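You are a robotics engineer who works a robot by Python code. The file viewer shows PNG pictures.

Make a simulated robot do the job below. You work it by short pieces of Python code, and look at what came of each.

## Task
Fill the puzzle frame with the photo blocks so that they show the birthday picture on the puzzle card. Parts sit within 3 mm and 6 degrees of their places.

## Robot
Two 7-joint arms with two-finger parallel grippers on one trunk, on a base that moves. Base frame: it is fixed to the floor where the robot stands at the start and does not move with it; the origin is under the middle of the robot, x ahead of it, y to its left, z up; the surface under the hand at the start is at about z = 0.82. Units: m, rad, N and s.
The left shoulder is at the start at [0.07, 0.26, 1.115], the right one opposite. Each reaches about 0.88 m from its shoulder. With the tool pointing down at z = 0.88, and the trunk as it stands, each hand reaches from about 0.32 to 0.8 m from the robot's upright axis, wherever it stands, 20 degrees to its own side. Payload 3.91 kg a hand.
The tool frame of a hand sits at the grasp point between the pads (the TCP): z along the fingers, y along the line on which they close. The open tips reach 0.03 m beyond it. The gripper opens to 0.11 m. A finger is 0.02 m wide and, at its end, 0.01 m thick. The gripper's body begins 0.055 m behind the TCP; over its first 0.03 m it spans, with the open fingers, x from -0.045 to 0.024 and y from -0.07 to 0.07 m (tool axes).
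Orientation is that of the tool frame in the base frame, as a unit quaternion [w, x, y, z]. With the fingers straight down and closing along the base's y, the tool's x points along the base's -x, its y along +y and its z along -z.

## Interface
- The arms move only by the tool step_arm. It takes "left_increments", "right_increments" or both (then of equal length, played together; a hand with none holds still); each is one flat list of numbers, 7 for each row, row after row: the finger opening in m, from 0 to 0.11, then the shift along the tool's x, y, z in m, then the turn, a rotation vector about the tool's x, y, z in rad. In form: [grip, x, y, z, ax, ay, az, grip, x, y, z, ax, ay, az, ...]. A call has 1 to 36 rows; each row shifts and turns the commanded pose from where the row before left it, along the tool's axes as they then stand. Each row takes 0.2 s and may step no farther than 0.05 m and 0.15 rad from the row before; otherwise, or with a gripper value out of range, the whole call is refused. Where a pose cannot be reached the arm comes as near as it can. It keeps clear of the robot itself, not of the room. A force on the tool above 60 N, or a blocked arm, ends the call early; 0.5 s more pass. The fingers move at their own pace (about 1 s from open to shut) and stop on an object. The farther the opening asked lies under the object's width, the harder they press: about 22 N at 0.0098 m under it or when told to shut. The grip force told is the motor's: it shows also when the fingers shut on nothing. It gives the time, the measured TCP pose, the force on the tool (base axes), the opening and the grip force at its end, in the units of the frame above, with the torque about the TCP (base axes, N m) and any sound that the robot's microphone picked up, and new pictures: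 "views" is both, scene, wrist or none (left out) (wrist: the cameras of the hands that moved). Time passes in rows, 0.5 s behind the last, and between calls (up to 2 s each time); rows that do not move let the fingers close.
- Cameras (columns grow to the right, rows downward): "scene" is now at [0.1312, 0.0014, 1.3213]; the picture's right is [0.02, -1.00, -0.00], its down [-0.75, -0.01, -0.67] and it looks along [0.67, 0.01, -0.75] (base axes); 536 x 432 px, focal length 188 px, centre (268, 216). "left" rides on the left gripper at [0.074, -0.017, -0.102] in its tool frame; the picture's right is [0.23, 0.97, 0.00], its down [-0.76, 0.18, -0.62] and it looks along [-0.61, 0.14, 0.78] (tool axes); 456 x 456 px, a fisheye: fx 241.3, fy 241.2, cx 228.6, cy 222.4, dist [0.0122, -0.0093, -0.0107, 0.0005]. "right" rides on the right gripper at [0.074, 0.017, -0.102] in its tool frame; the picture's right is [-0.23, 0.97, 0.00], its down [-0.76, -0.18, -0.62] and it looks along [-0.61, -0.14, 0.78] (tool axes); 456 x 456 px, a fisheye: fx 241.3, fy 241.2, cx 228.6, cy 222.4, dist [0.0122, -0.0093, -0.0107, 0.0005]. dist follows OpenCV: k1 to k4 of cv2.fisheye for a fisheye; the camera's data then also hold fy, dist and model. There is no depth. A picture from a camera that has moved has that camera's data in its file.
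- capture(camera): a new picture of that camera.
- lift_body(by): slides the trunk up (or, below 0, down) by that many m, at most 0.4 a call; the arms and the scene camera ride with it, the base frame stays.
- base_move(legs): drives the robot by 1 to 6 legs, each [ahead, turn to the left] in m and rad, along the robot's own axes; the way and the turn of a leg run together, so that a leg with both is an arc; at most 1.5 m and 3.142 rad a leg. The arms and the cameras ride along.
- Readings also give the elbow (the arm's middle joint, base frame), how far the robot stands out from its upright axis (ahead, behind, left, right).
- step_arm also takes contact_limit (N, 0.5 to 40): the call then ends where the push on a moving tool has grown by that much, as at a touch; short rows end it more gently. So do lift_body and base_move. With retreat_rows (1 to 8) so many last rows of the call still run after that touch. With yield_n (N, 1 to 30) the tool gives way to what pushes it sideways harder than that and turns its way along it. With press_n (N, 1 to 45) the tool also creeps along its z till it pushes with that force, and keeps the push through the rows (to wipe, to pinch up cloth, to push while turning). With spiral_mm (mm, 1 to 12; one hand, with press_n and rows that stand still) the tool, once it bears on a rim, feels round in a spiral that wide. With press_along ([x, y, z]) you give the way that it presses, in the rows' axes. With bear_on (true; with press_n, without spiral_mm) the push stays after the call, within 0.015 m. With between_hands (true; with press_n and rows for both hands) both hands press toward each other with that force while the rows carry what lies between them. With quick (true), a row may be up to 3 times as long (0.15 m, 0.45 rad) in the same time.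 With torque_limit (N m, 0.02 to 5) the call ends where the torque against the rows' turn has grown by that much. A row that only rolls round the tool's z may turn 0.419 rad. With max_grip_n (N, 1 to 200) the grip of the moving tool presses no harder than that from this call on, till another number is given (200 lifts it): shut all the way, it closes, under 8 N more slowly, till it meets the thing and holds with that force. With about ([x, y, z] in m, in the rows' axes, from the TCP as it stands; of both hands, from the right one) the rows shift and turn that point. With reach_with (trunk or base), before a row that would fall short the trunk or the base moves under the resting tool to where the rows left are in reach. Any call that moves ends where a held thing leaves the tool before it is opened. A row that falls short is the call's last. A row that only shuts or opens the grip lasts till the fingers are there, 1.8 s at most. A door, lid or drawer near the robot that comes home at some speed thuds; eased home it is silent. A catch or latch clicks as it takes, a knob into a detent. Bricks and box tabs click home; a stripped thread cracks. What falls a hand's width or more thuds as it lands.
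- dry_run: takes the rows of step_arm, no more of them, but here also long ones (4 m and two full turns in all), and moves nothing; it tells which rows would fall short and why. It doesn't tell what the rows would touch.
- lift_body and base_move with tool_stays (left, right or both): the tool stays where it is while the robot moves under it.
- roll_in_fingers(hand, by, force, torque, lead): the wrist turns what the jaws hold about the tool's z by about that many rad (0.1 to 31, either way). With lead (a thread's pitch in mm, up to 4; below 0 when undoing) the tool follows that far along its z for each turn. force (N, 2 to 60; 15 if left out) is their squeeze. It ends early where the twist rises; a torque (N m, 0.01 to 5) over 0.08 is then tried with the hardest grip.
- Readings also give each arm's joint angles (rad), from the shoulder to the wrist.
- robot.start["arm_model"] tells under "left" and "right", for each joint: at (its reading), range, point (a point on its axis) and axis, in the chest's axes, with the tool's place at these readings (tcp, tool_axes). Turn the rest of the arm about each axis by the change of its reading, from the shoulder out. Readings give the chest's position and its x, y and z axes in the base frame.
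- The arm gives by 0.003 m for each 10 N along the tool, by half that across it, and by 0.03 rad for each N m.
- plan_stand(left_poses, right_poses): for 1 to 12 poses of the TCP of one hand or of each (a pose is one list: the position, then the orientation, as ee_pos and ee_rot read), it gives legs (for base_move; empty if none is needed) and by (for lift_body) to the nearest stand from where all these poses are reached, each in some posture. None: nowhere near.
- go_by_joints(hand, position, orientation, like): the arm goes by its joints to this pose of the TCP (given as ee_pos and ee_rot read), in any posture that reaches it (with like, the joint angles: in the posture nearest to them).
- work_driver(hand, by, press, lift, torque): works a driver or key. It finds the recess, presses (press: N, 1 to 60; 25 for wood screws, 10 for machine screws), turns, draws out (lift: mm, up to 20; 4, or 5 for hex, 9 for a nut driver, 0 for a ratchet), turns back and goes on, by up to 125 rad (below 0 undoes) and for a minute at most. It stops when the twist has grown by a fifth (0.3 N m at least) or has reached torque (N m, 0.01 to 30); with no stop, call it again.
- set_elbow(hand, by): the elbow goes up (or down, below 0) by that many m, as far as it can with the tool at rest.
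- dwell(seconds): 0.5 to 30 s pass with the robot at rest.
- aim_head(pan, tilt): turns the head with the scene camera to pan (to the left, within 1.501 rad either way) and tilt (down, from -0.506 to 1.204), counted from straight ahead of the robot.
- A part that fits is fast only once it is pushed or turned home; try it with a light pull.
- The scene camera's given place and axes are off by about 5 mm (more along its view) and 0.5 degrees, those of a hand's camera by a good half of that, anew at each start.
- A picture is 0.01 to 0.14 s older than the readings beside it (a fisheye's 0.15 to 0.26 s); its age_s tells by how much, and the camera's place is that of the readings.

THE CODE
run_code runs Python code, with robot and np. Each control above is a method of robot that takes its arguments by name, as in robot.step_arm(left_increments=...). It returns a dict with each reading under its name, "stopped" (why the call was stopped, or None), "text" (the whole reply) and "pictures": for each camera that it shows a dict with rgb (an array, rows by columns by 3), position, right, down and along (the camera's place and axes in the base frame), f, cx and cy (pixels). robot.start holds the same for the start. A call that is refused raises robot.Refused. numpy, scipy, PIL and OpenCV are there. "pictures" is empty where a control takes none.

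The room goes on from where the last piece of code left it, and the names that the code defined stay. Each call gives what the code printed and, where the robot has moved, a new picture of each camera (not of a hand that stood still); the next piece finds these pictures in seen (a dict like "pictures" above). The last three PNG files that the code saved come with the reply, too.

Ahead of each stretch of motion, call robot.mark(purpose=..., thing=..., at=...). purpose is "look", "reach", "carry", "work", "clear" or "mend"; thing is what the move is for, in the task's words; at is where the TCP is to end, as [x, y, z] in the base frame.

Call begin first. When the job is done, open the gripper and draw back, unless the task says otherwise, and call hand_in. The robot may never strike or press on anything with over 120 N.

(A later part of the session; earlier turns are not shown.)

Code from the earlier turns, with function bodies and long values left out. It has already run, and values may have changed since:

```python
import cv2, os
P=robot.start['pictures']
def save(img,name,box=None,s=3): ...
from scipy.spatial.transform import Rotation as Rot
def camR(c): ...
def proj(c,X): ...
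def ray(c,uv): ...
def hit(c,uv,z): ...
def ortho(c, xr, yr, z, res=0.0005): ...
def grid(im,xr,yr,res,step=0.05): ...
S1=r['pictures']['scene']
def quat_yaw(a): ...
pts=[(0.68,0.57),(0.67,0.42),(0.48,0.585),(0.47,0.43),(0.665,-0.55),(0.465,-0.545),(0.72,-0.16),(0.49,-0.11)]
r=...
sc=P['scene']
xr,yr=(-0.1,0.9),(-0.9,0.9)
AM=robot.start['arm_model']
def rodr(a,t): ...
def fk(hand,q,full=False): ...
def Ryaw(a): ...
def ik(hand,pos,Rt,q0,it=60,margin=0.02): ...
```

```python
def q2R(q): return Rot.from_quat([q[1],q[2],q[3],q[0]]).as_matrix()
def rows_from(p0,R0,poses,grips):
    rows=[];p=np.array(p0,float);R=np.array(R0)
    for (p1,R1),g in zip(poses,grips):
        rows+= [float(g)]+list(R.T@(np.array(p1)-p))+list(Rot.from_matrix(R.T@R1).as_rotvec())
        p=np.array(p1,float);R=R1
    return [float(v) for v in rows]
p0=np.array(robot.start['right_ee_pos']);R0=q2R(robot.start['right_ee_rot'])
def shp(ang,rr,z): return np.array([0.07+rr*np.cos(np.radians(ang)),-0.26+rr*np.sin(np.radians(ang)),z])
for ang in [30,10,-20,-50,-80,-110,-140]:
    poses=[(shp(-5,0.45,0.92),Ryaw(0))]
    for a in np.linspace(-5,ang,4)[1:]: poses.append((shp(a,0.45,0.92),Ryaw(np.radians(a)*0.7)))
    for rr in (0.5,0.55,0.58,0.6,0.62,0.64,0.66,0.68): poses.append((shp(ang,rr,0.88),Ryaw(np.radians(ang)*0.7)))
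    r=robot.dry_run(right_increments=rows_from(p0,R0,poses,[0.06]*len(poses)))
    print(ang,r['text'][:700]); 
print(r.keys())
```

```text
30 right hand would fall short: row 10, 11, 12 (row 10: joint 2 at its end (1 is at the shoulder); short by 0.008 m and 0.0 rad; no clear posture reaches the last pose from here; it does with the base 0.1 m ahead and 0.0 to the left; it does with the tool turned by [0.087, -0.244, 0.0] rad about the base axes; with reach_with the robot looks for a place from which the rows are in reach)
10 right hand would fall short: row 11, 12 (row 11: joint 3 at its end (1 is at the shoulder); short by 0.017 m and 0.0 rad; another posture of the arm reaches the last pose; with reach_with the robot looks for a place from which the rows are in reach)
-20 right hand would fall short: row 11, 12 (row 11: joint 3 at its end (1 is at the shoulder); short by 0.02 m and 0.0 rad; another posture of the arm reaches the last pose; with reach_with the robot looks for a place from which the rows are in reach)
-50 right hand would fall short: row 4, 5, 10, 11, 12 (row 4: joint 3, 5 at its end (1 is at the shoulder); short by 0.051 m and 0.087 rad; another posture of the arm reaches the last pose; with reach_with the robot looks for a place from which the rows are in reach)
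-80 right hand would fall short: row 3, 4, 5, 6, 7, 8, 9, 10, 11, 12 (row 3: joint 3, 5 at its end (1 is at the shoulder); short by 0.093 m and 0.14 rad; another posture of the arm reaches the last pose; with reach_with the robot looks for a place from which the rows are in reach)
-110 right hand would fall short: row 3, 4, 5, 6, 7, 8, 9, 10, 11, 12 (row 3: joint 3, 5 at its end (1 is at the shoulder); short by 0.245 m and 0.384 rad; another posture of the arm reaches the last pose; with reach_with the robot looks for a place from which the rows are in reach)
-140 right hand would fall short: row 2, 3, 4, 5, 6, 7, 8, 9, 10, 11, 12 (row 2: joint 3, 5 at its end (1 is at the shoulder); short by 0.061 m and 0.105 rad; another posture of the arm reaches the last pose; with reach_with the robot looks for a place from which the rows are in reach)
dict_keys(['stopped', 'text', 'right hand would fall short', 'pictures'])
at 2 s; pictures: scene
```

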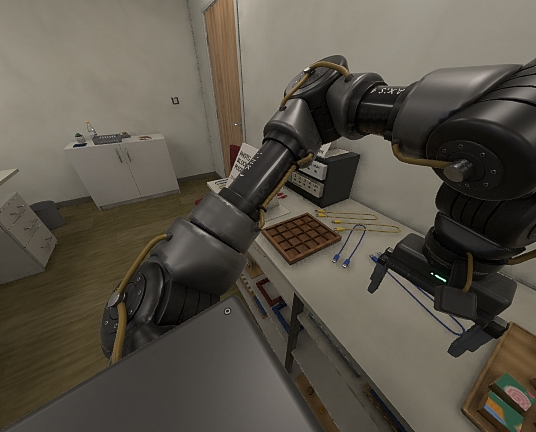

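```python
RG=np.array(AM['right']['range'])
rng=np.random.default_rng(0)
def fk_batch(Q):
    # right arm, vectorised; returns wrist (joint 6 point), joint-7 axis, elbow
    N=len(Q); m=AM['right']; R=np.tile(np.eye(3),(N,1,1)); t=np.zeros((N,3)); el=None
    for i in range(6):
        p=np.array(m['point'][i]); a=np.array(m['axis'][i]); a=a/np.linalg.norm(a)
        if i==3: el=R@p+t
        Ri=Rot.from_rotvec((Q[:,i]-m['at'][i])[:,None]*a).as_matrix()
        t=t+np.einsum('nij,nj->ni',R,p-Ri@p); R=R@Ri
    return R@np.array(m['tcp'])+t,R,el
# sample joints 1-4, solve 5 and 6 for a tool pointing down
N=3000000
Q=rng.uniform(RG[:4,0],RG[:4,1],(N,4))
def Rb(a,t): return Rot.from_rotvec(t[:,None]*np.array(a,float))
R4=Rb([0,-1,0],Q[:,0])*Rb([-1,0,0],Q[:,1])*Rb([0,0,-1],Q[:,2])*Rb([0,-1,0],Q[:,3])
d=R4.inv().apply([0,0,-1.])
# d = Rx(-q5) Ry(-q6) (0,0,-1)
sols=[]
q6=np.arcsin(np.clip(d[:,0],-1,1)); q5=np.arctan2(-d[:,1],-d[:,2])
flip=np.abs(q5)>np.pi/2
q6=np.where(flip,np.sign(q6)*np.pi-q6,q6); q5=np.where(flip,q5-np.sign(q5)*np.pi,q5)
Q6=np.column_stack([Q,q5,q6]); ok=(np.abs(q5)<1.466)&(np.abs(q6)<2.007); Q6=Q6[ok]
pos,RR,el=fk_batch(Q6)
zt=RR@np.array(AM['right']['tool_axes'][2]); print(len(Q6),zt[:3])
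marg=np.minimum(Q6-RG[:6,0],RG[:6,1]-Q6).min(1)
ang=np.degrees(np.arctan2(pos[:,1]+0.26,pos[:,0]-0.07)); rad=np.hypot(pos[:,1]+0.26,pos[:,0]-0.07)
for zc in (-0.24,-0.32,-0.40,-0.48):
  for nm,sel in (('q3<-0.8',Q6[:,2]<-0.8),('q3>-0.8',Q6[:,2]>=-0.8)):
    print('z',zc,nm)
    base=sel&(np.abs(pos[:,2]-zc)<0.015)&(el[:,2]>zc+0.12)
    for rr in (0.3,0.4,0.5,0.56,0.6,0.64,0.67):
        b2=base&(np.abs(rad-rr)<0.012); row=[]
        m2=marg[b2];a2=ang[b2]
        for a in range(60,-151,-15):
            s=np.abs(a2-a)<4
            row.append('%.2f'%m2[s].max() if s.any() else ' -- ')
        print('  %.2f'%rr,' '.join(row))
print('      ',' '.join('%4d'%a for a in range(60,-151,-15)))
```

```text
1407176 [[ 0.0001 -0.0002 -1.    ]
 [ 0.0001  0.     -1.    ]
 [ 0.0001 -0.0003 -1.    ]]
z -0.24 q3<-0.8
  0.30 0.09 0.11 0.12 0.11 0.12 0.11 0.08  --  0.12 0.12 0.12 0.12 0.12 0.02  -- 
  0.40 0.08 0.30 0.43 0.42 0.35 0.31 0.21 0.08 0.31 0.46 0.31 0.44 0.24  --   -- 
  0.50  --  0.16 0.35 0.38 0.34 0.28 0.15 0.12 0.23 0.54 0.42 0.53 0.23  --   -- 
  0.56  --  0.07 0.28 0.36 0.30 0.28 0.26 0.15 0.28 0.59 0.54 0.51 0.25 0.03  -- 
  0.60  --   --  0.19 0.31 0.30 0.26 0.22 0.18 0.25 0.65 0.63 0.49 0.29 0.06  -- 
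  0.64  --   --  0.06 0.22 0.19 0.18 0.18 0.08 0.10 0.66 0.74 0.62 0.37 0.23 0.04
  0.67  --   --   --   --   --   --   --   --   --  0.52 0.73 0.51 0.09  --   -- 
z -0.24 q3>-0.8
  0.30  --   --   --   --  0.08 0.12 0.11 0.12 0.12 0.12 0.12 0.11 0.11 0.01 0.09
  0.40  --   --   --   --  0.04 0.25 0.41 0.49 0.48 0.49 0.49 0.45 0.26  --  0.18
  0.50  --   --   --   --  0.04 0.22 0.46 0.54 0.61 0.69 0.59 0.41 0.14 0.10 0.23
  0.56  --   --   --   --  0.14 0.34 0.39 0.46 0.56 0.66 0.54 0.34 0.04 0.19 0.26
  0.60  --   --   --  0.02 0.19 0.34 0.36 0.39 0.52 0.64 0.46 0.22 0.07 0.18 0.23
  0.64  --   --  0.05 0.21 0.26 0.22 0.23 0.29 0.36 0.66 0.46 0.26 0.24 0.22 0.09
  0.67  --   --  0.02 0.18 0.31 0.28 0.28 0.31 0.30 0.50 0.45 0.30 0.28 0.26 0.04
z -0.32 q3<-0.8
  0.30 0.09 0.20 0.19 0.20 0.19 0.20 0.18 0.19 0.21 0.21 0.21 0.20 0.21 0.11  -- 
  0.40 0.08 0.31 0.45 0.33 0.36 0.36 0.31 0.19 0.52 0.56 0.49 0.53 0.39 0.06  -- 
  0.50  --  0.20 0.39 0.42 0.38 0.37 0.27 0.24 0.23 0.69 0.58 0.67 0.25 0.01  -- 
  0.56  --  0.07 0.29 0.38 0.38 0.37 0.32 0.31 0.25 0.74 0.67 0.61 0.27 0.04  -- 
  0.60  --   --  0.18 0.36 0.34 0.30 0.32 0.30 0.28 0.76 0.77 0.54 0.32 0.13 0.01
  0.64  --   --  0.02 0.16 0.24 0.18 0.22 0.24 0.28 0.46 0.83 0.36 0.35 0.21 0.01
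  0.67  --   --   --   --   --   --   --   --   --  0.08 0.65 0.35  --   --   -- 
z -0.32 q3>-0.8
  0.30  --   --   --   --  0.01 0.18 0.19 0.21 0.20 0.20 0.20 0.21 0.21 0.17 0.20
  0.40  --   --   --   --   --  0.16 0.42 0.54 0.55 0.56 0.56 0.54 0.40 0.24 0.26
  0.50  --   --   --   --  0.06 0.28 0.43 0.48 0.67 0.64 0.71 0.54 0.25 0.28 0.33
  0.56  --   --   --   --  0.14 0.38 0.42 0.43 0.56 0.74 0.70 0.48 0.27 0.32 0.32
  0.60  --   --   --  0.06 0.27 0.35 0.38 0.38 0.43 0.72 0.61 0.34 0.25 0.31 0.26
  0.64  --   --  0.05 0.26 0.35 0.27 0.31 0.35 0.28 0.48 0.61 0.35 0.34 0.24 0.07
  0.67  --   --  0.00 0.27 0.34 0.35 0.35 0.38 0.39 0.38 0.49 0.38 0.33 0.21 0.02
z -0.4 q3<-0.8
  0.30 0.11 0.33 0.33 0.33 0.33 0.31 0.34 0.35 0.36 0.36 0.34 0.33 0.37 0.32 0.12
  0.40 0.08 0.26 0.41 0.40 0.42 0.44 0.42 0.43 0.63 0.66 0.67 0.68 0.58 0.28 0.10
  0.50  --  0.17 0.39 0.42 0.41 0.43 0.45 0.41 0.48 0.85 0.76 0.74 0.42 0.20 0.05
  0.56  --  0.07 0.25 0.41 0.42 0.43 0.42 0.44 0.47 0.87 0.86 0.72 0.31 0.09 0.01
  0.60  --   --  0.18 0.35 0.39 0.42 0.42 0.43 0.47 0.61 0.92 0.54 0.32 0.17 0.03
  0.64  --   --   --   --  0.03 0.03 0.09 0.10 0.24 0.37 0.74 0.38 0.38  --   -- 
  0.67  --   --   --   --   --   --   --   --   --  0.16 0.35 0.22  --   --   -- 
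z -0.4 q3>-0.8
  0.30  --   --   --   --   --  0.13 0.31 0.33 0.35 0.36 0.35 0.35 0.36 0.34 0.35
  0.40  --   --   --   --  0.05 0.21 0.38 0.41 0.68 0.43 0.64 0.68 0.55 0.45 0.42
  0.50  --   --   --   --  0.08 0.29 0.43 0.41 0.56 0.78 0.63 0.69 0.49 0.46 0.42
  0.56  --   --  0.11 0.17 0.16 0.33 0.41 0.40 0.40 0.85 0.63 0.65 0.49 0.41 0.35
  0.60  --   --  0.13 0.26 0.41 0.39 0.35 0.46 0.37 0.64 0.63 0.62 0.47 0.42 0.21
  0.64  --   --  0.09 0.28 0.38 0.46 0.46 0.46 0.43 0.47 0.62 0.45 0.33 0.24 0.06
  0.67  --   --   --  0.15 0.17  --  0.25 0.18 0.14 0.17 0.22 0.25 0.21 0.03  -- 
z -0.48 q3<-0.8
  0.30 0.15 0.36 0.41 0.40 0.47 0.46 0.53 0.55 0.56 0.53 0.52 0.52 0.55 0.50 0.31
  0.40 0.08 0.31 0.40 0.37 0.47 0.49 0.53 0.62 0.76 0.87 0.83 0.82 0.65 0.46 0.31
  0.50 0.05 0.18 0.37 0.46 0.48 0.51 0.52 0.59 0.66 1.01 0.95 0.84 0.57 0.32 0.21
  0.56  --  0.04 0.25 0.45 0.47 0.49 0.52 0.55 0.66 0.92 1.00 0.76 0.42 0.27 0.17
  0.60  --   --  0.04 0.18 0.33 0.39 0.34 0.42 0.55 0.69 0.80 0.53 0.21 0.11  -- 
  0.64  --   --   --   --   --   --   --   --  0.04 0.27 0.35 0.35  --   --   -- 
  0.67  --   --   --   --   --   --   --   --   --   --   --   --   --   --   -- 
z -0.48 q3>-0.8
  0.30  --   --  0.01  --  0.00 0.11 0.31 0.35 0.54 0.53 0.44 0.50 0.55 0.54 0.51
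  0.40 0.11 0.07 0.07 0.08 0.06 0.20 0.39 0.41 0.65 0.74 0.46 0.64 0.72 0.61 0.53
  0.50  --  0.07 0.21 0.27 0.27 0.31 0.45 0.42 0.45 0.87 0.52 0.65 0.72 0.63 0.39
  0.56  --  0.03 0.21 0.27 0.52 0.50 0.46 0.40 0.44 0.70 0.68 0.66 0.67 0.51 0.28
  0.60  --   --  0.14 0.33 0.46 0.51 0.55 0.55 0.55 0.55 0.70 0.62 0.57 0.32 0.10
  0.64  --   --   --  0.19 0.28 0.05 0.23 0.16 0.32 0.08 0.28 0.34 0.21 0.13  -- 
  0.67  --   --   --   --   --   --   --   --   --   --   --   --   --   --   -- 
         60   45   30   15    0  -15  -30  -45  -60  -75  -90 -105 -120 -135 -150
at 2 s; pictures: none, as the robot has not moved
```

```python
import sys
try:
    import matplotlib; matplotlib.use('Agg'); import matplotlib.pyplot as plt; print('mpl ok')
except Exception as e: print(e)
sh=np.array([0.0698,-0.2601,0])
wr=pos+np.array([0,0,0.19])-sh; u=wr/np.linalg.norm(wr,axis=1,keepdims=True)
e=el-sh; e=e-u*(e*u).sum(1,keepdims=True)
up=np.array([0,0,1.])-u*u[:,2:3]; up/=np.linalg.norm(up,axis=1,keepdims=True); side=np.cross(u,up)
sw=np.degrees(np.arctan2((e*side).sum(1),(e*up).sum(1)))
tiles=[]
for zc in (-0.32,-0.40):
  row=[]
  for rr in (0.3,0.42,0.52,0.6):
    s=(np.abs(pos[:,2]-zc)<0.04)&(np.abs(rad-rr)<0.035)
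    im=np.full((380,380,3),255,np.uint8)
    idx=np.where(s)[0]; idx=idx[np.argsort(marg[idx])]
    for i in idx:
        c=min(1,marg[i]/0.5); col=(int(255*c),int(200*(1-c)),int(200*(1-c))) if Q6[i,1]<np.pi/2 else (int(200*(1-c)),int(200*(1-c)),int(255*c)+0)
        if Q6[i,1]<np.pi/2: col=(255,int(220*(1-c)),int(220*(1-c)))
        else: col=(int(220*(1-c)),int(220*(1-c)),255)
        cv2.circle(im,(int(190-ang[i]),int(190-sw[i])),1,col,-1)
    for a in range(-180,181,45):
        cv2.putText(im,str(a),(190-a-8,375),0,0.3,(0,0,0)); cv2.putText(im,str(a),(0,190-a+3),0,0.3,(0,0,0))
    cv2.putText(im,'z%.2f r%.2f'%(zc,rr),(40,15),0,0.5,(0,0,0)); row.append(im)
  tiles.append(np.hstack(row))
save(np.vstack(tiles),'m.png',None,1)
```

```text
No module named 'matplotlib'
at 2 s; pictures: m.png
```

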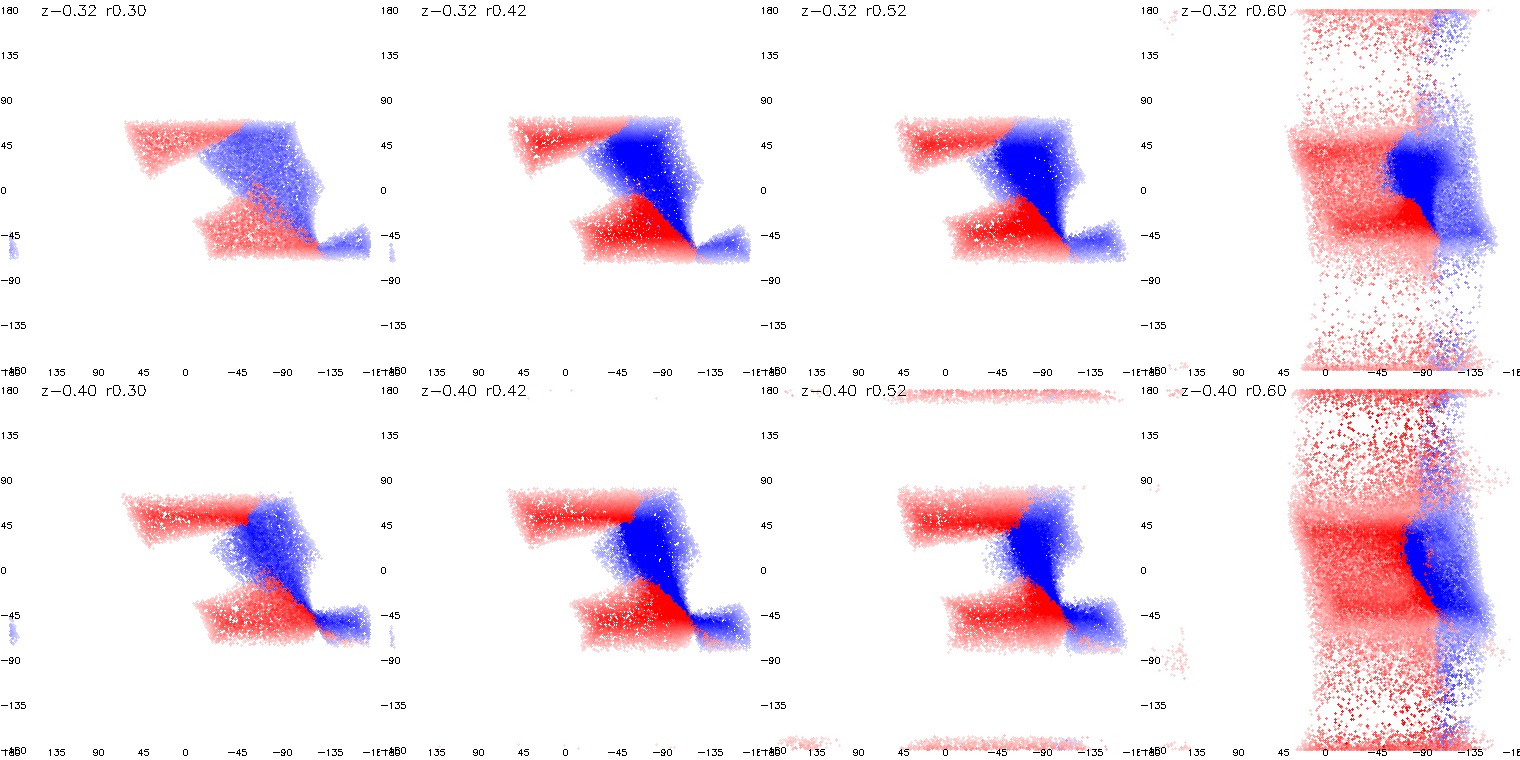

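```python
LOG=[]
def keep(r,tag):
    d=dict(tag=tag,p=np.array(r['right_ee_pos']),R=q2R(r['right_ee_rot']),q=np.array(r['right_joint angles']),base=np.array(r['robot x, y, heading']),chest=np.array(r['chest position']),ca=np.array(r['chest axes']),w=r['right_grip_width'],pics=r['pictures'])
    LOG.append(d); return d
keep(robot.start,'start')
robot.mark(purpose='look',thing='puzzle card and puzzle frame',at=[0.42,0.51,1.165])
r=robot.aim_head(pan=-0.7,tilt=0.7)
keep(r,'head_right'); S2=r['pictures']['scene']
r=robot.base_move(legs=[[0.058,1.40]])
print(r['text'])
c=robot.capture(camera='right'); r['pictures']['right']=c['pictures']['right']
c=robot.capture(camera='left'); r['pictures']['left']=c['pictures']['left']
F0=keep(r,'frame0')
save(r['pictures']['scene']['rgb'],'s.png',None,3)
save(r['pictures']['right']['rgb'],'r.png',None,3)
save(S2['rgb'],'s2.png',None,3)
```

```text
time: 7.8
left_ee_pos: [0.0322, 0.4208, 1.0634]
left_ee_rot: [-0.001, -0.64, 0.768, -0.001]
left_contact_force: [0.5, -0.2, -1.1]
left_ft_torque: [-0.01, 0.01, 0.02]
left_grip_width: 0.11
left_grip_force: 0.0
left_joint angles: [2.149, 0.25, -1.473, 2.117, -1.461, 0.599, -2.782]
left_elbow: [-0.2064, 0.4681, 1.3241]
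right_ee_pos: [0.4295, 0.4937, 1.1642]
right_ee_rot: [0.0, -0.64, 0.768, 0.0]
right_contact_force: [-0.3, -0.9, -0.7]
right_ft_torque: [-0.02, 0.0, 0.0]
right_grip_width: 0.1098
right_grip_force: 0.1
right_joint angles: [2.543, 0.415, -2.309, 1.489, -1.463, 0.869, 2.353]
right_elbow: [0.4794, 0.2453, 1.3969]
trunk travel left (down, up): [-0.625, 0.315]
robot x, y, heading: [0.0368, 0.0341, 1.39]
stands out: [0.575, 0.284, 0.39, 0.475]
chest position: [0.0406, 0.0354, 1.1154]
chest axes: [[0.1802, 0.9836, -0.0004], [-0.9836, 0.1802, -0.0002], [-0.0002, 0.0004, 1.0]]
head pan, tilt: [-0.7, 0.7]
at 8 s; pictures: scene, right, left, s.png, r.png, s2.png
```

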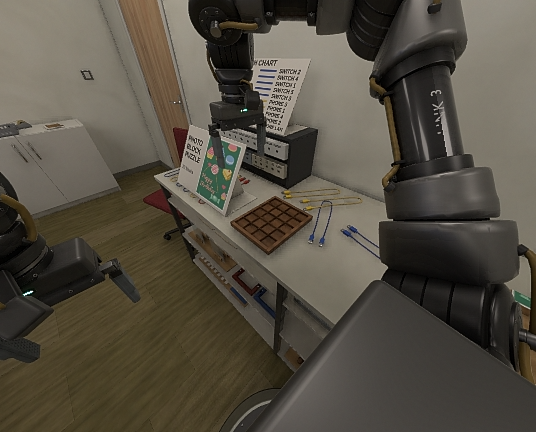

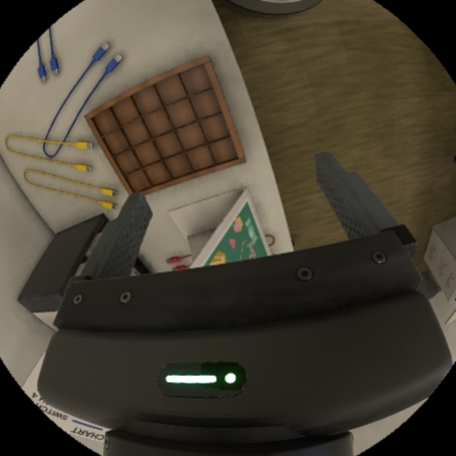

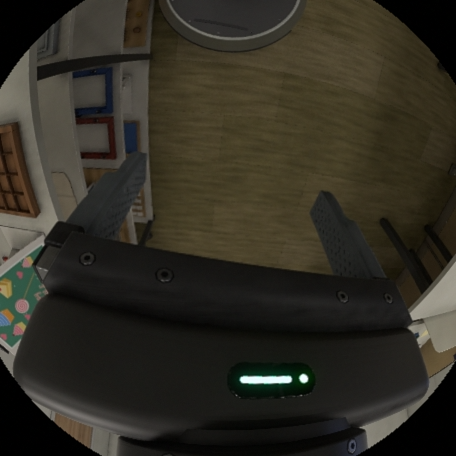

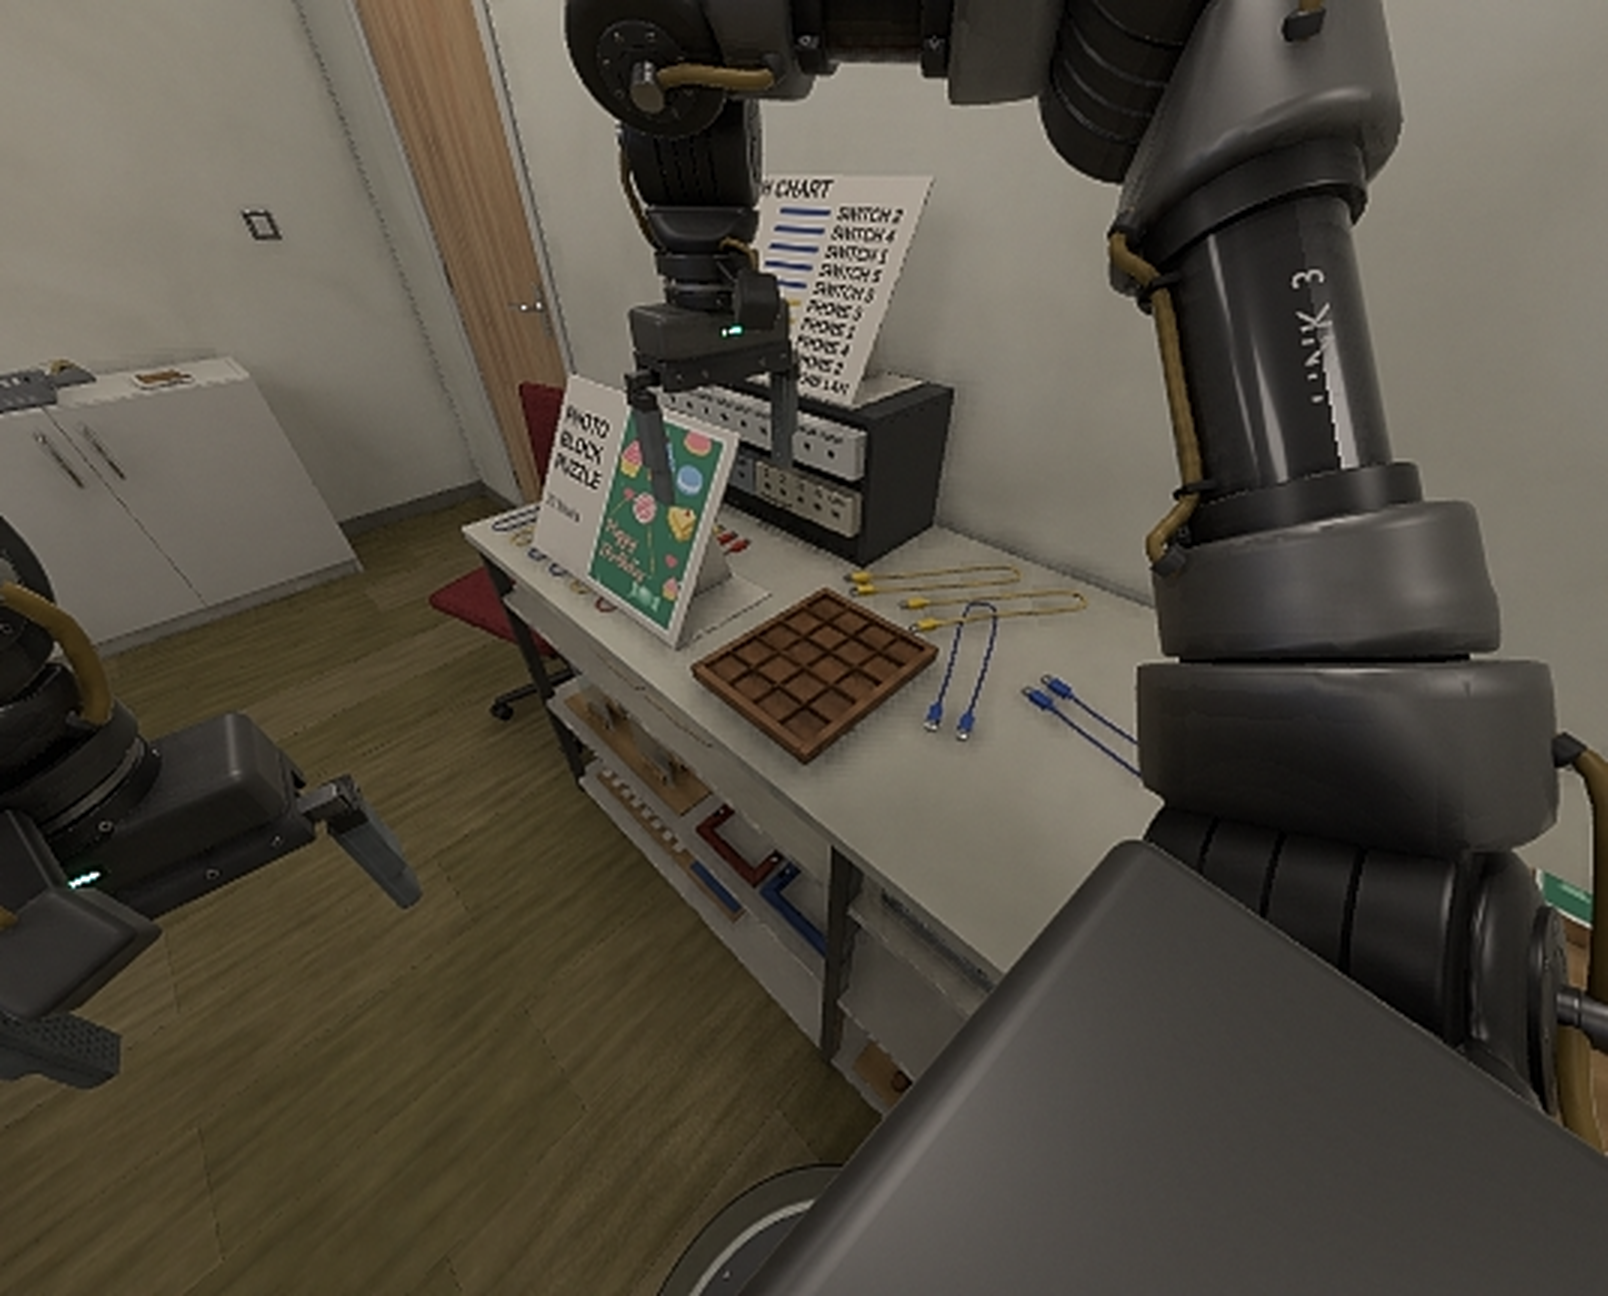

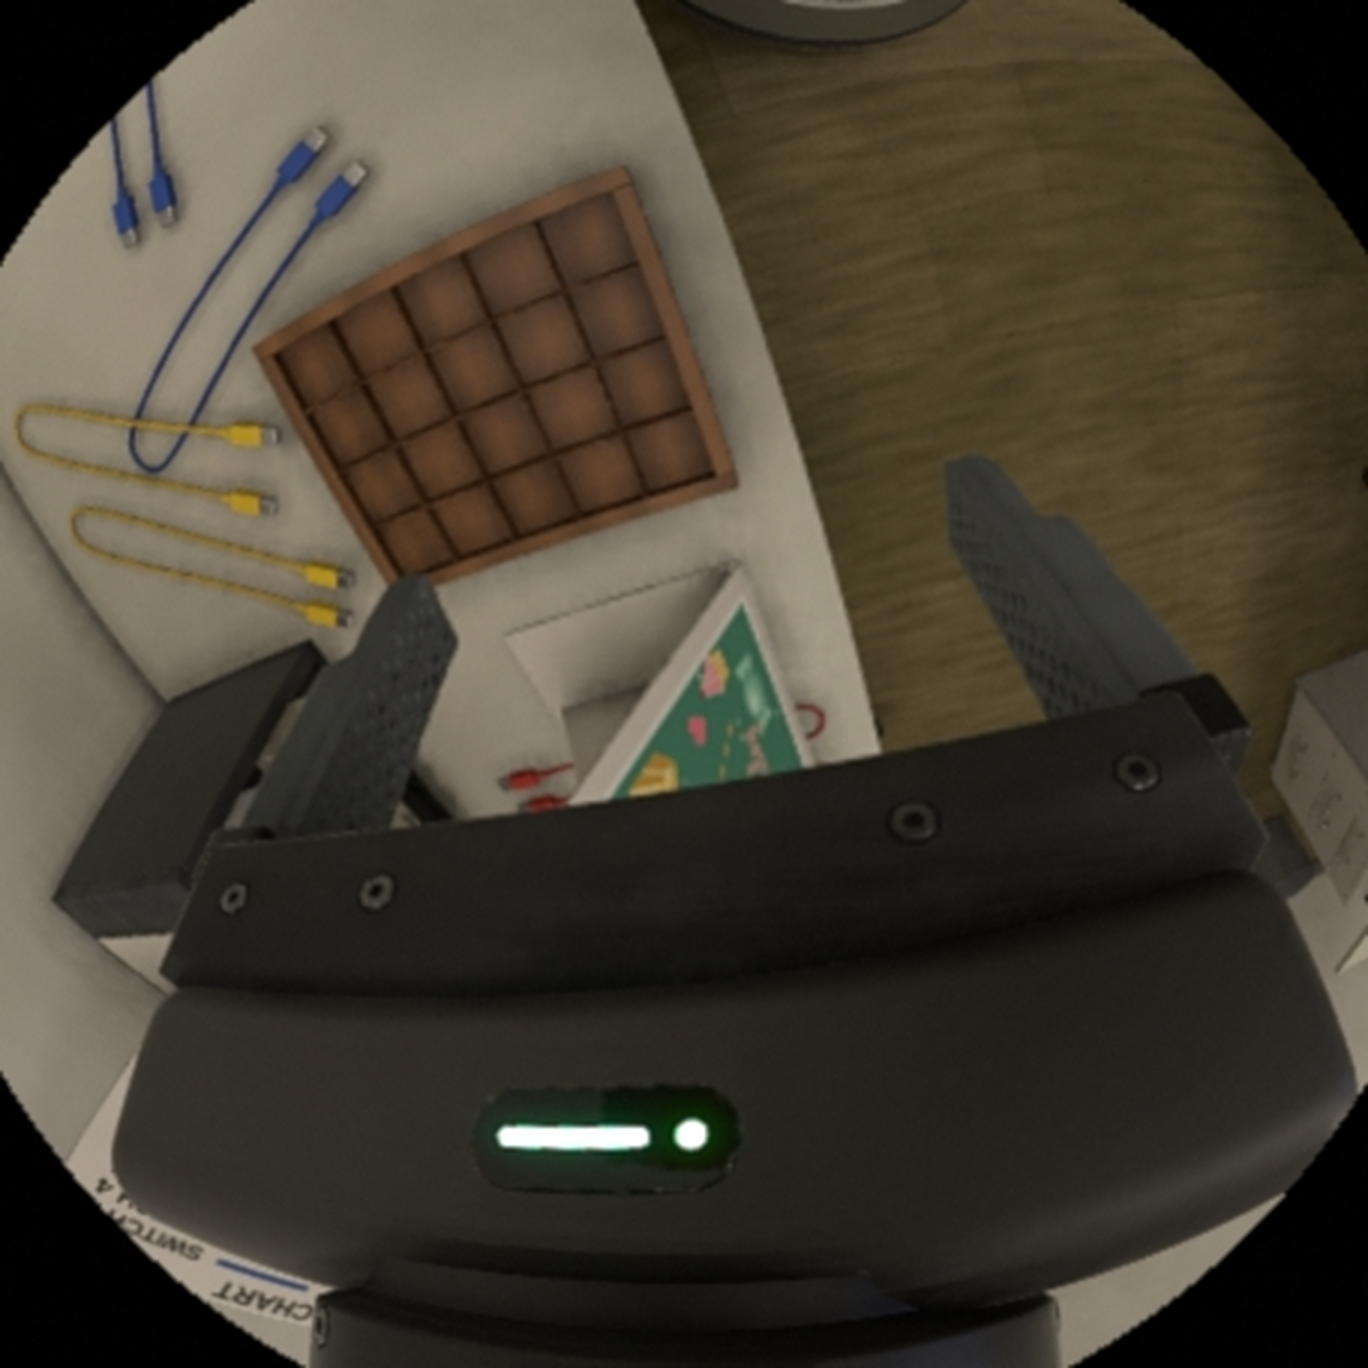

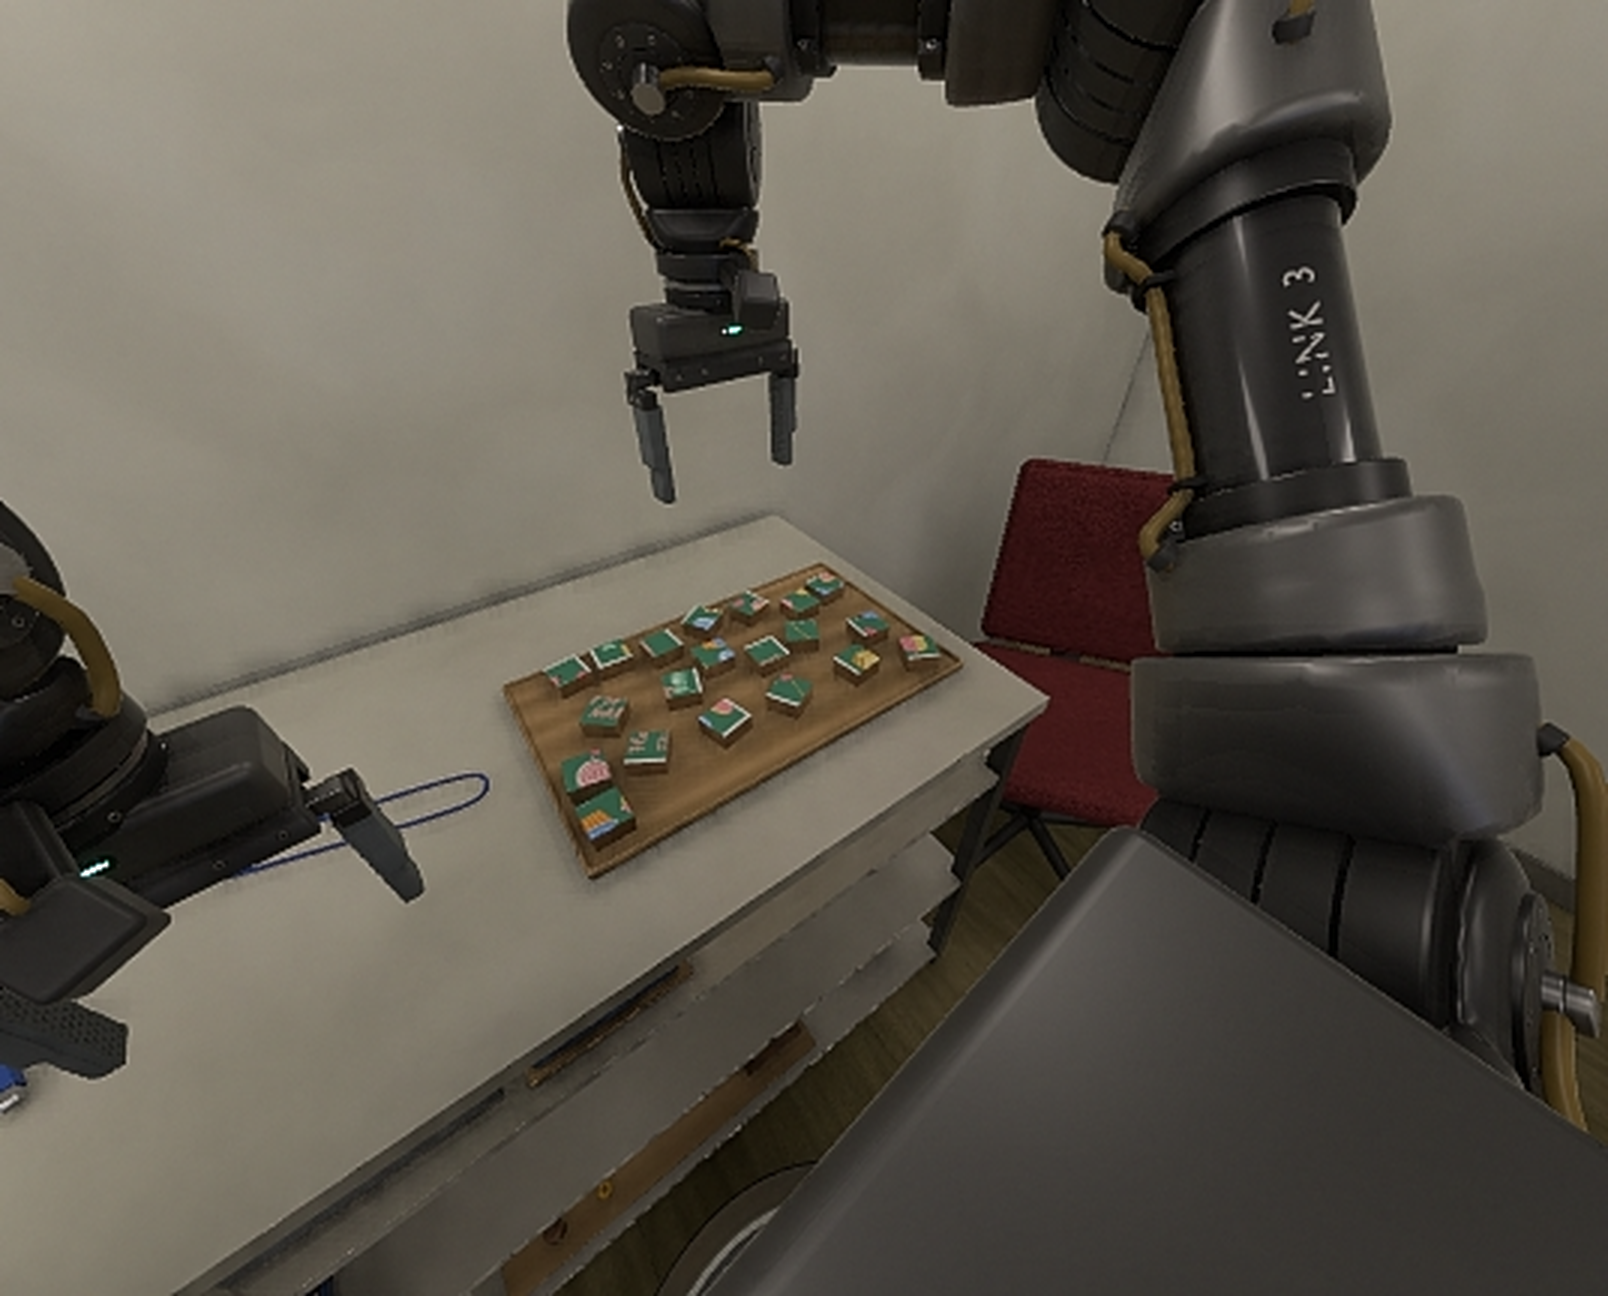

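```python
def tri(obs):
    A=np.zeros((3,3));b=np.zeros(3)
    for c,uv in obs:
        d=ray(c,np.array(uv,float)); M=np.eye(3)-np.outer(d,d); A+=M; b+=M@np.asarray(c['position'])
    X=np.linalg.solve(A,b)
    return X,[ (proj(c,X)-np.array(uv)).round(1).tolist() for c,uv in obs]
S3=F0['pics']['scene']; RH=F0['pics']['right']; LH=F0['pics']['left']
def px3(u,v,s=3): return ((u+0.5)/s-0.5,(v+0.5)/s-0.5)
print('card br',tri([(sc,px3(187,715)),(S3,px3(676,645)),(RH,px3(740,567))]))
print('card tr',tri([(sc,px3(91,419)),(S3,px3(738,435))]))
print('frame near-left',tri([(sc,px3(221,728)),(S3,px3(692,667)),(RH,px3(737,484))]))
print('frame near-right',tri([(sc,px3(417,743)),(S3,px3(803,753)),(RH,px3(627,169))]))
print('frame far-right',tri([(sc,px3(526,573)),(S3,px3(938,649)),(RH,px3(254,350))]))
print('frame far-left',tri([(sc,px3(374,564)),(S3,px3(825,589))]))
xr,yr=(0.40,0.76),(0.34,0.70)
a=grid(ortho(RH,xr,yr,0.838,0.0003),xr,yr,0.0003)
save(a,'o.png',None,1)
save(S3['rgb'],'c.png',(165,110,275,230),9)
save(LH['rgb'],'c2.png',(0,225,70,360),8)
```

```text
card br (array([0.4723, 0.6746, 0.8219]), [[-0.6, -0.5], [-1.1, 0.3], [-2.0, -1.0]])
card tr (array([0.6304, 0.6759, 1.073 ]), [[-0.3, -0.6], [-0.1, 0.4]])
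frame near-left (array([0.4484, 0.6101, 0.8338]), [[-0.3, -0.4], [-0.8, 0.3], [-1.5, -0.7]])
frame near-right (array([0.4308, 0.4016, 0.8341]), [[-1.6, 0.4], [-0.2, 0.7], [-2.9, -0.2]])
frame far-right (array([0.6942, 0.3793, 0.8314]), [[0.1, 0.4], [-0.4, -0.1], [-1.1, 0.0]])
frame far-left (array([0.7017, 0.5813, 0.8395]), [[0.0, 0.0], [0.0, -0.0]])
at 8 s; pictures: o.png, c.png, c2.png
```

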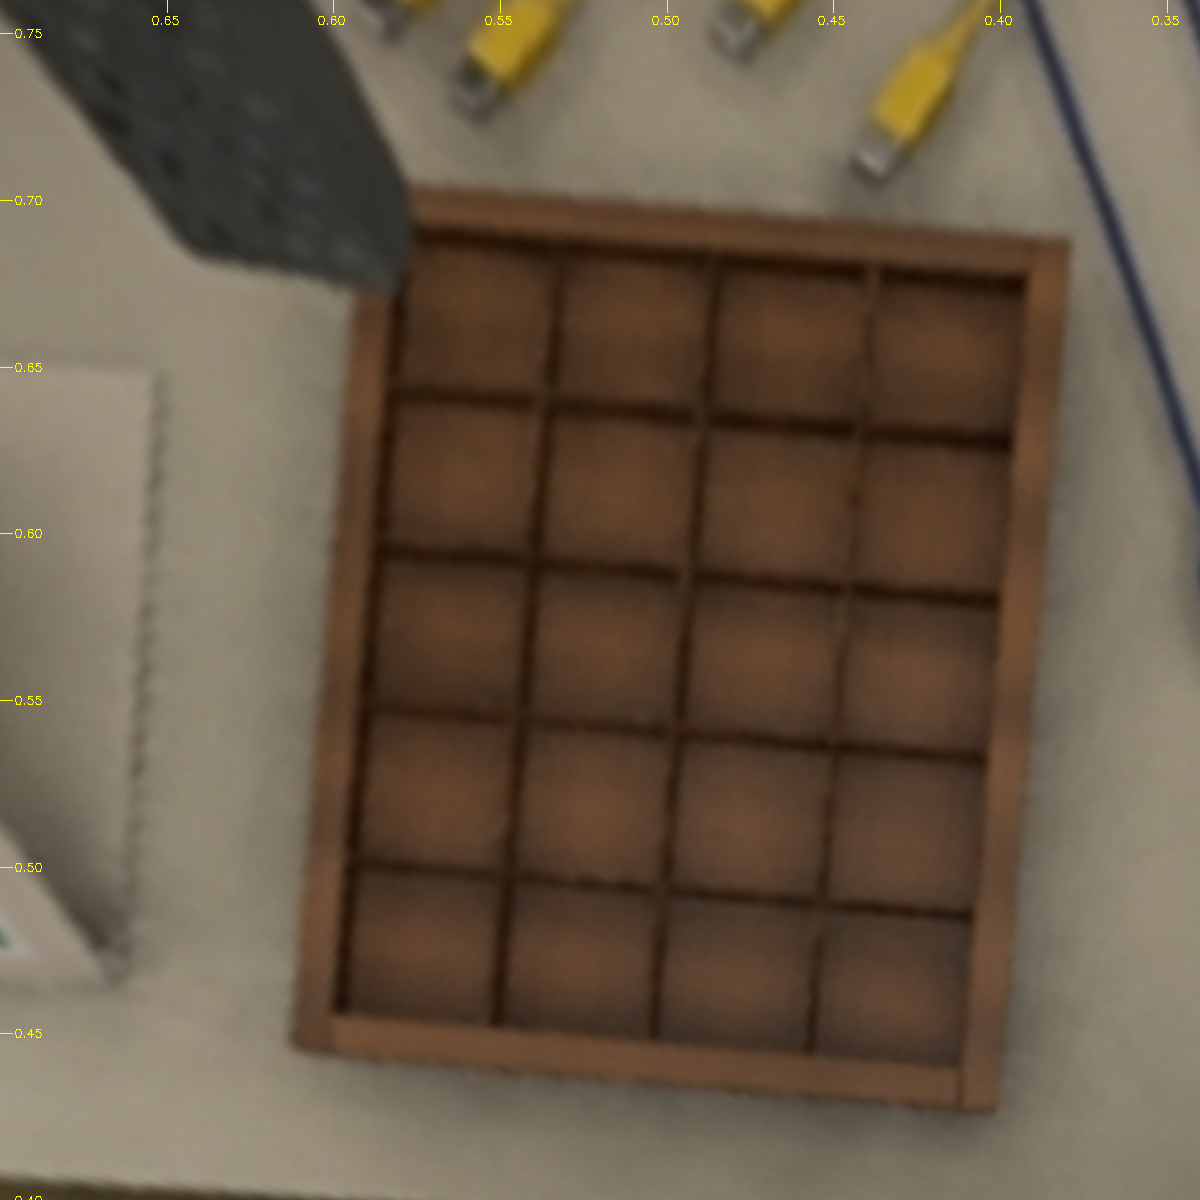

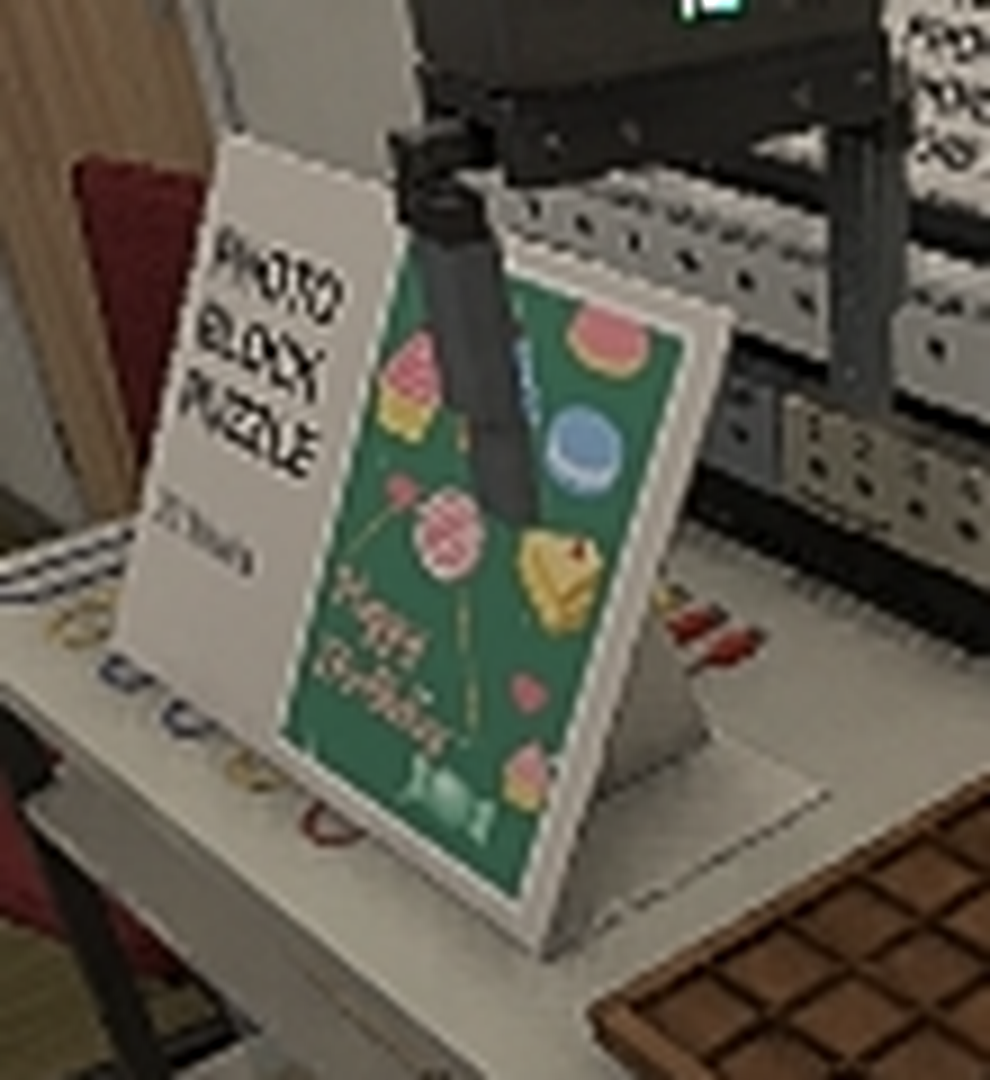

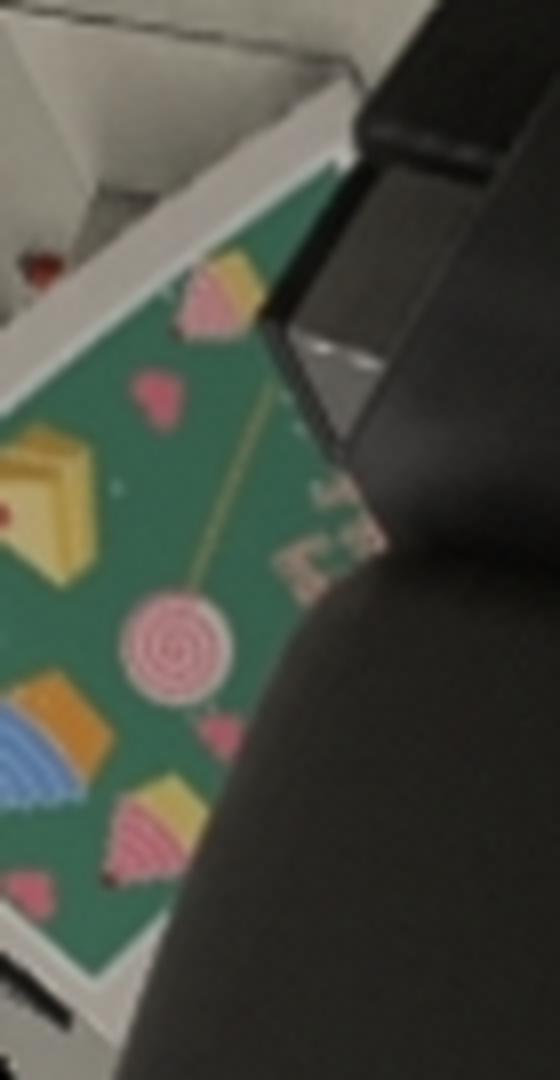

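```python
def px(u,v,s,box): return ((u+0.5)/s-0.5+box[0],(v+0.5)/s-0.5+box[1])
# green field corners on the card
g_br,_=tri([(sc,px(378,795,7,(0,120))),(S3,px(520,900,9,(165,110))),(LH,px(340,160,8,(0,225)))]);print(g_br,_)
g_tr,_=tri([(sc,px(165,172,7,(0,120))),(S3,px(688,340,9,(165,110)))]);print(g_tr,_)
g_tl,_=tri([(S3,px(418,225,9,(165,110))),(LH,px(93,978,8,(0,225)))]);print(g_tl,_)
def plane_hit(c,uv,p0,n):
    d=ray(c,np.array(uv,float)); p=np.asarray(c['position']); return p+d*((p0-p)@n)/(d@n)
n=np.cross(g_tr-g_br,g_tl-g_tr); n/=np.linalg.norm(n)
ex=g_tr-g_tl; ey=g_br-g_tr
print(np.linalg.norm(ex),np.linalg.norm(ey),ex@ey/np.linalg.norm(ex)/np.linalg.norm(ey))
W,H=400,500; bw=9
u=(np.arange(W)-bw)/(W-2*bw); v=(np.arange(H)-bw)/(H-2*bw)
X=g_tl+u[None,:,None]*ex+v[:,None,None]*ey
ims=[]
for c in (sc,S3,LH):
    uv=proj(c,X).astype(np.float32); im=cv2.remap(np.ascontiguousarray(c['rgb']),uv[...,0],uv[...,1],cv2.INTER_CUBIC)
    ims.append(im.copy())
CARD=[i.copy() for i in ims]
for im in ims:
    for k in range(1,5): cv2.line(im,(k*100,0),(k*100,H),(0,0,0),1); cv2.line(im,(0,k*100),(W,k*100),(0,0,0),1)
save(np.hstack(ims),'card.png',None,1.3)
# block list from the first right-hand picture (z=0.85): x,y,angle of an edge
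R0c=P['right']
def o2w(u,v): return np.array([0.8-v*0.0005,0.0-u*0.0005])
corn={ 'a':[(283,118),(364,110),(373,202),(290,208)],
'b':[(399,119),(488,123),(482,215),(391,209)],
'c':[(519,167),(606,167),(608,257),(517,257)],
'd':[(651,166),(728,124),(771,203),(693,245)],
'e':[(799,178),(887,161),(906,246),(818,267)],
'f':[(930,256),(1020,252),(1024,341),(934,347)],
'g':[(1050,238),(1138,233),(1143,321),(1054,326)],
'h':[(276,352),(337,292),(400,356),(340,416)],
'i':[(502,329),(583,363),(548,446),(468,409)],
'j':[(608,287),(696,292),(690,384),(600,378)],
'k':[(722,373),(812,378),(806,467),(716,463)],
'l':[(882,352),(952,403),(901,472),(830,420)],
'm':[(1016,458),(1106,468),(1094,559),(1005,548)],
'n':[(196,436),(281,452),(263,542),(178,524)],
'o':[(354,455),(423,510),(373,579),(301,523)],
'p':[(492,515),(579,499),(596,586),(508,603)],
'q':[(659,555),(738,519),(776,597),(697,635)],
'r':[(877,556),(968,550),(973,639),(882,646)],
's':[(1073,612),(1148,657),(1104,730),(1028,684)],
't':[(173,566),(261,570),(256,660),(168,656)]}
B0={}
for k,cs in corn.items():
    w=np.array([o2w(*c) for c in cs]); ctr=w.mean(0); d=w-ctr
    z=(d[:,0]+1j*d[:,1]); a=np.angle((z**4).sum())/4-np.pi/4; a=(a+np.pi/4)%(np.pi/2)-np.pi/4
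    B0[k]=np.array([ctr[0],ctr[1],a]); print(k,ctr,round(np.degrees(a),1),round(np.abs(z).mean()*2**.5,4))
def face(c,b,z,size=0.044,n=100):
    # up in the picture = direction b[2] in the base frame
    t=(np.arange(n)+0.5)/n-0.5; ux=np.array([np.cos(b[2]),np.sin(b[2]),0]); rx=np.array([np.sin(b[2]),-np.cos(b[2]),0])
    X=np.array([b[0],b[1],z])+size*(t[None,:,None]*rx-t[:,None,None]*ux)
    uv=proj(c,X).astype(np.float32); return cv2.remap(np.ascontiguousarray(c['rgb']),uv[...,0],uv[...,1],cv2.INTER_CUBIC)
rows=[]
ks=list(B0)
for j in range(2):
  for c in (R0c,sc):
    row=[]
    for k in ks[j*10:j*10+10]:
        im=face(c,B0[k],0.85,0.052,130); cv2.putText(im,k,(3,14),0,0.6,(255,255,0),2); row.append(im)
    rows.append(np.hstack(row))
save(np.vstack(rows),'faces.png',None,1.2)
```

```text
[0.4913 0.7135 0.8215] [[0.6, -0.5], [-0.8, -0.2], [-0.1, -0.9]]
[0.6093 0.6803 1.0686] [[-0.1, -0.3], [-0.0, 0.2]]
[0.6537 0.9295 1.0612] [[-0.6, -0.6], [-0.3, -1.1]]
0.25325002647291645 0.275875277947229 -0.07002413091008015
a [ 0.7203 -0.1638] 4.9 0.0435
b [ 0.7167 -0.22  ] -3.8 0.0454
c [ 0.694  -0.2812] 0.0 0.0448
d [ 0.7078 -0.3554] 28.4 0.0445
e [ 0.6935 -0.4263] 12.3 0.0448
f [ 0.6505 -0.4885] 2.9 0.0451
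g [ 0.6603 -0.5481] 3.1 0.0442
h [ 0.623  -0.1691] 44.8 0.0439
i [ 0.6066 -0.2626] -23.4 0.0441
j [ 0.6324 -0.3243] -3.9 0.0452
k [ 0.5899 -0.382 ] -3.4 0.045
l [ 0.5941 -0.4456] -36.5 0.0433
m [ 0.5459 -0.5276] -7.0 0.0453
n [ 0.5557 -0.1147] -11.4 0.0444
o [ 0.5416 -0.1814] -37.5 0.0439
p [ 0.5246 -0.2719] 10.7 0.0445
q [ 0.5118 -0.3588] 25.4 0.0437
r [ 0.5011 -0.4625] 3.6 0.0452
s [ 0.4646 -0.5441] -31.3 0.0433
t [ 0.4935 -0.1073] -2.9 0.0446
at 8 s; pictures: card.png, faces.png
```

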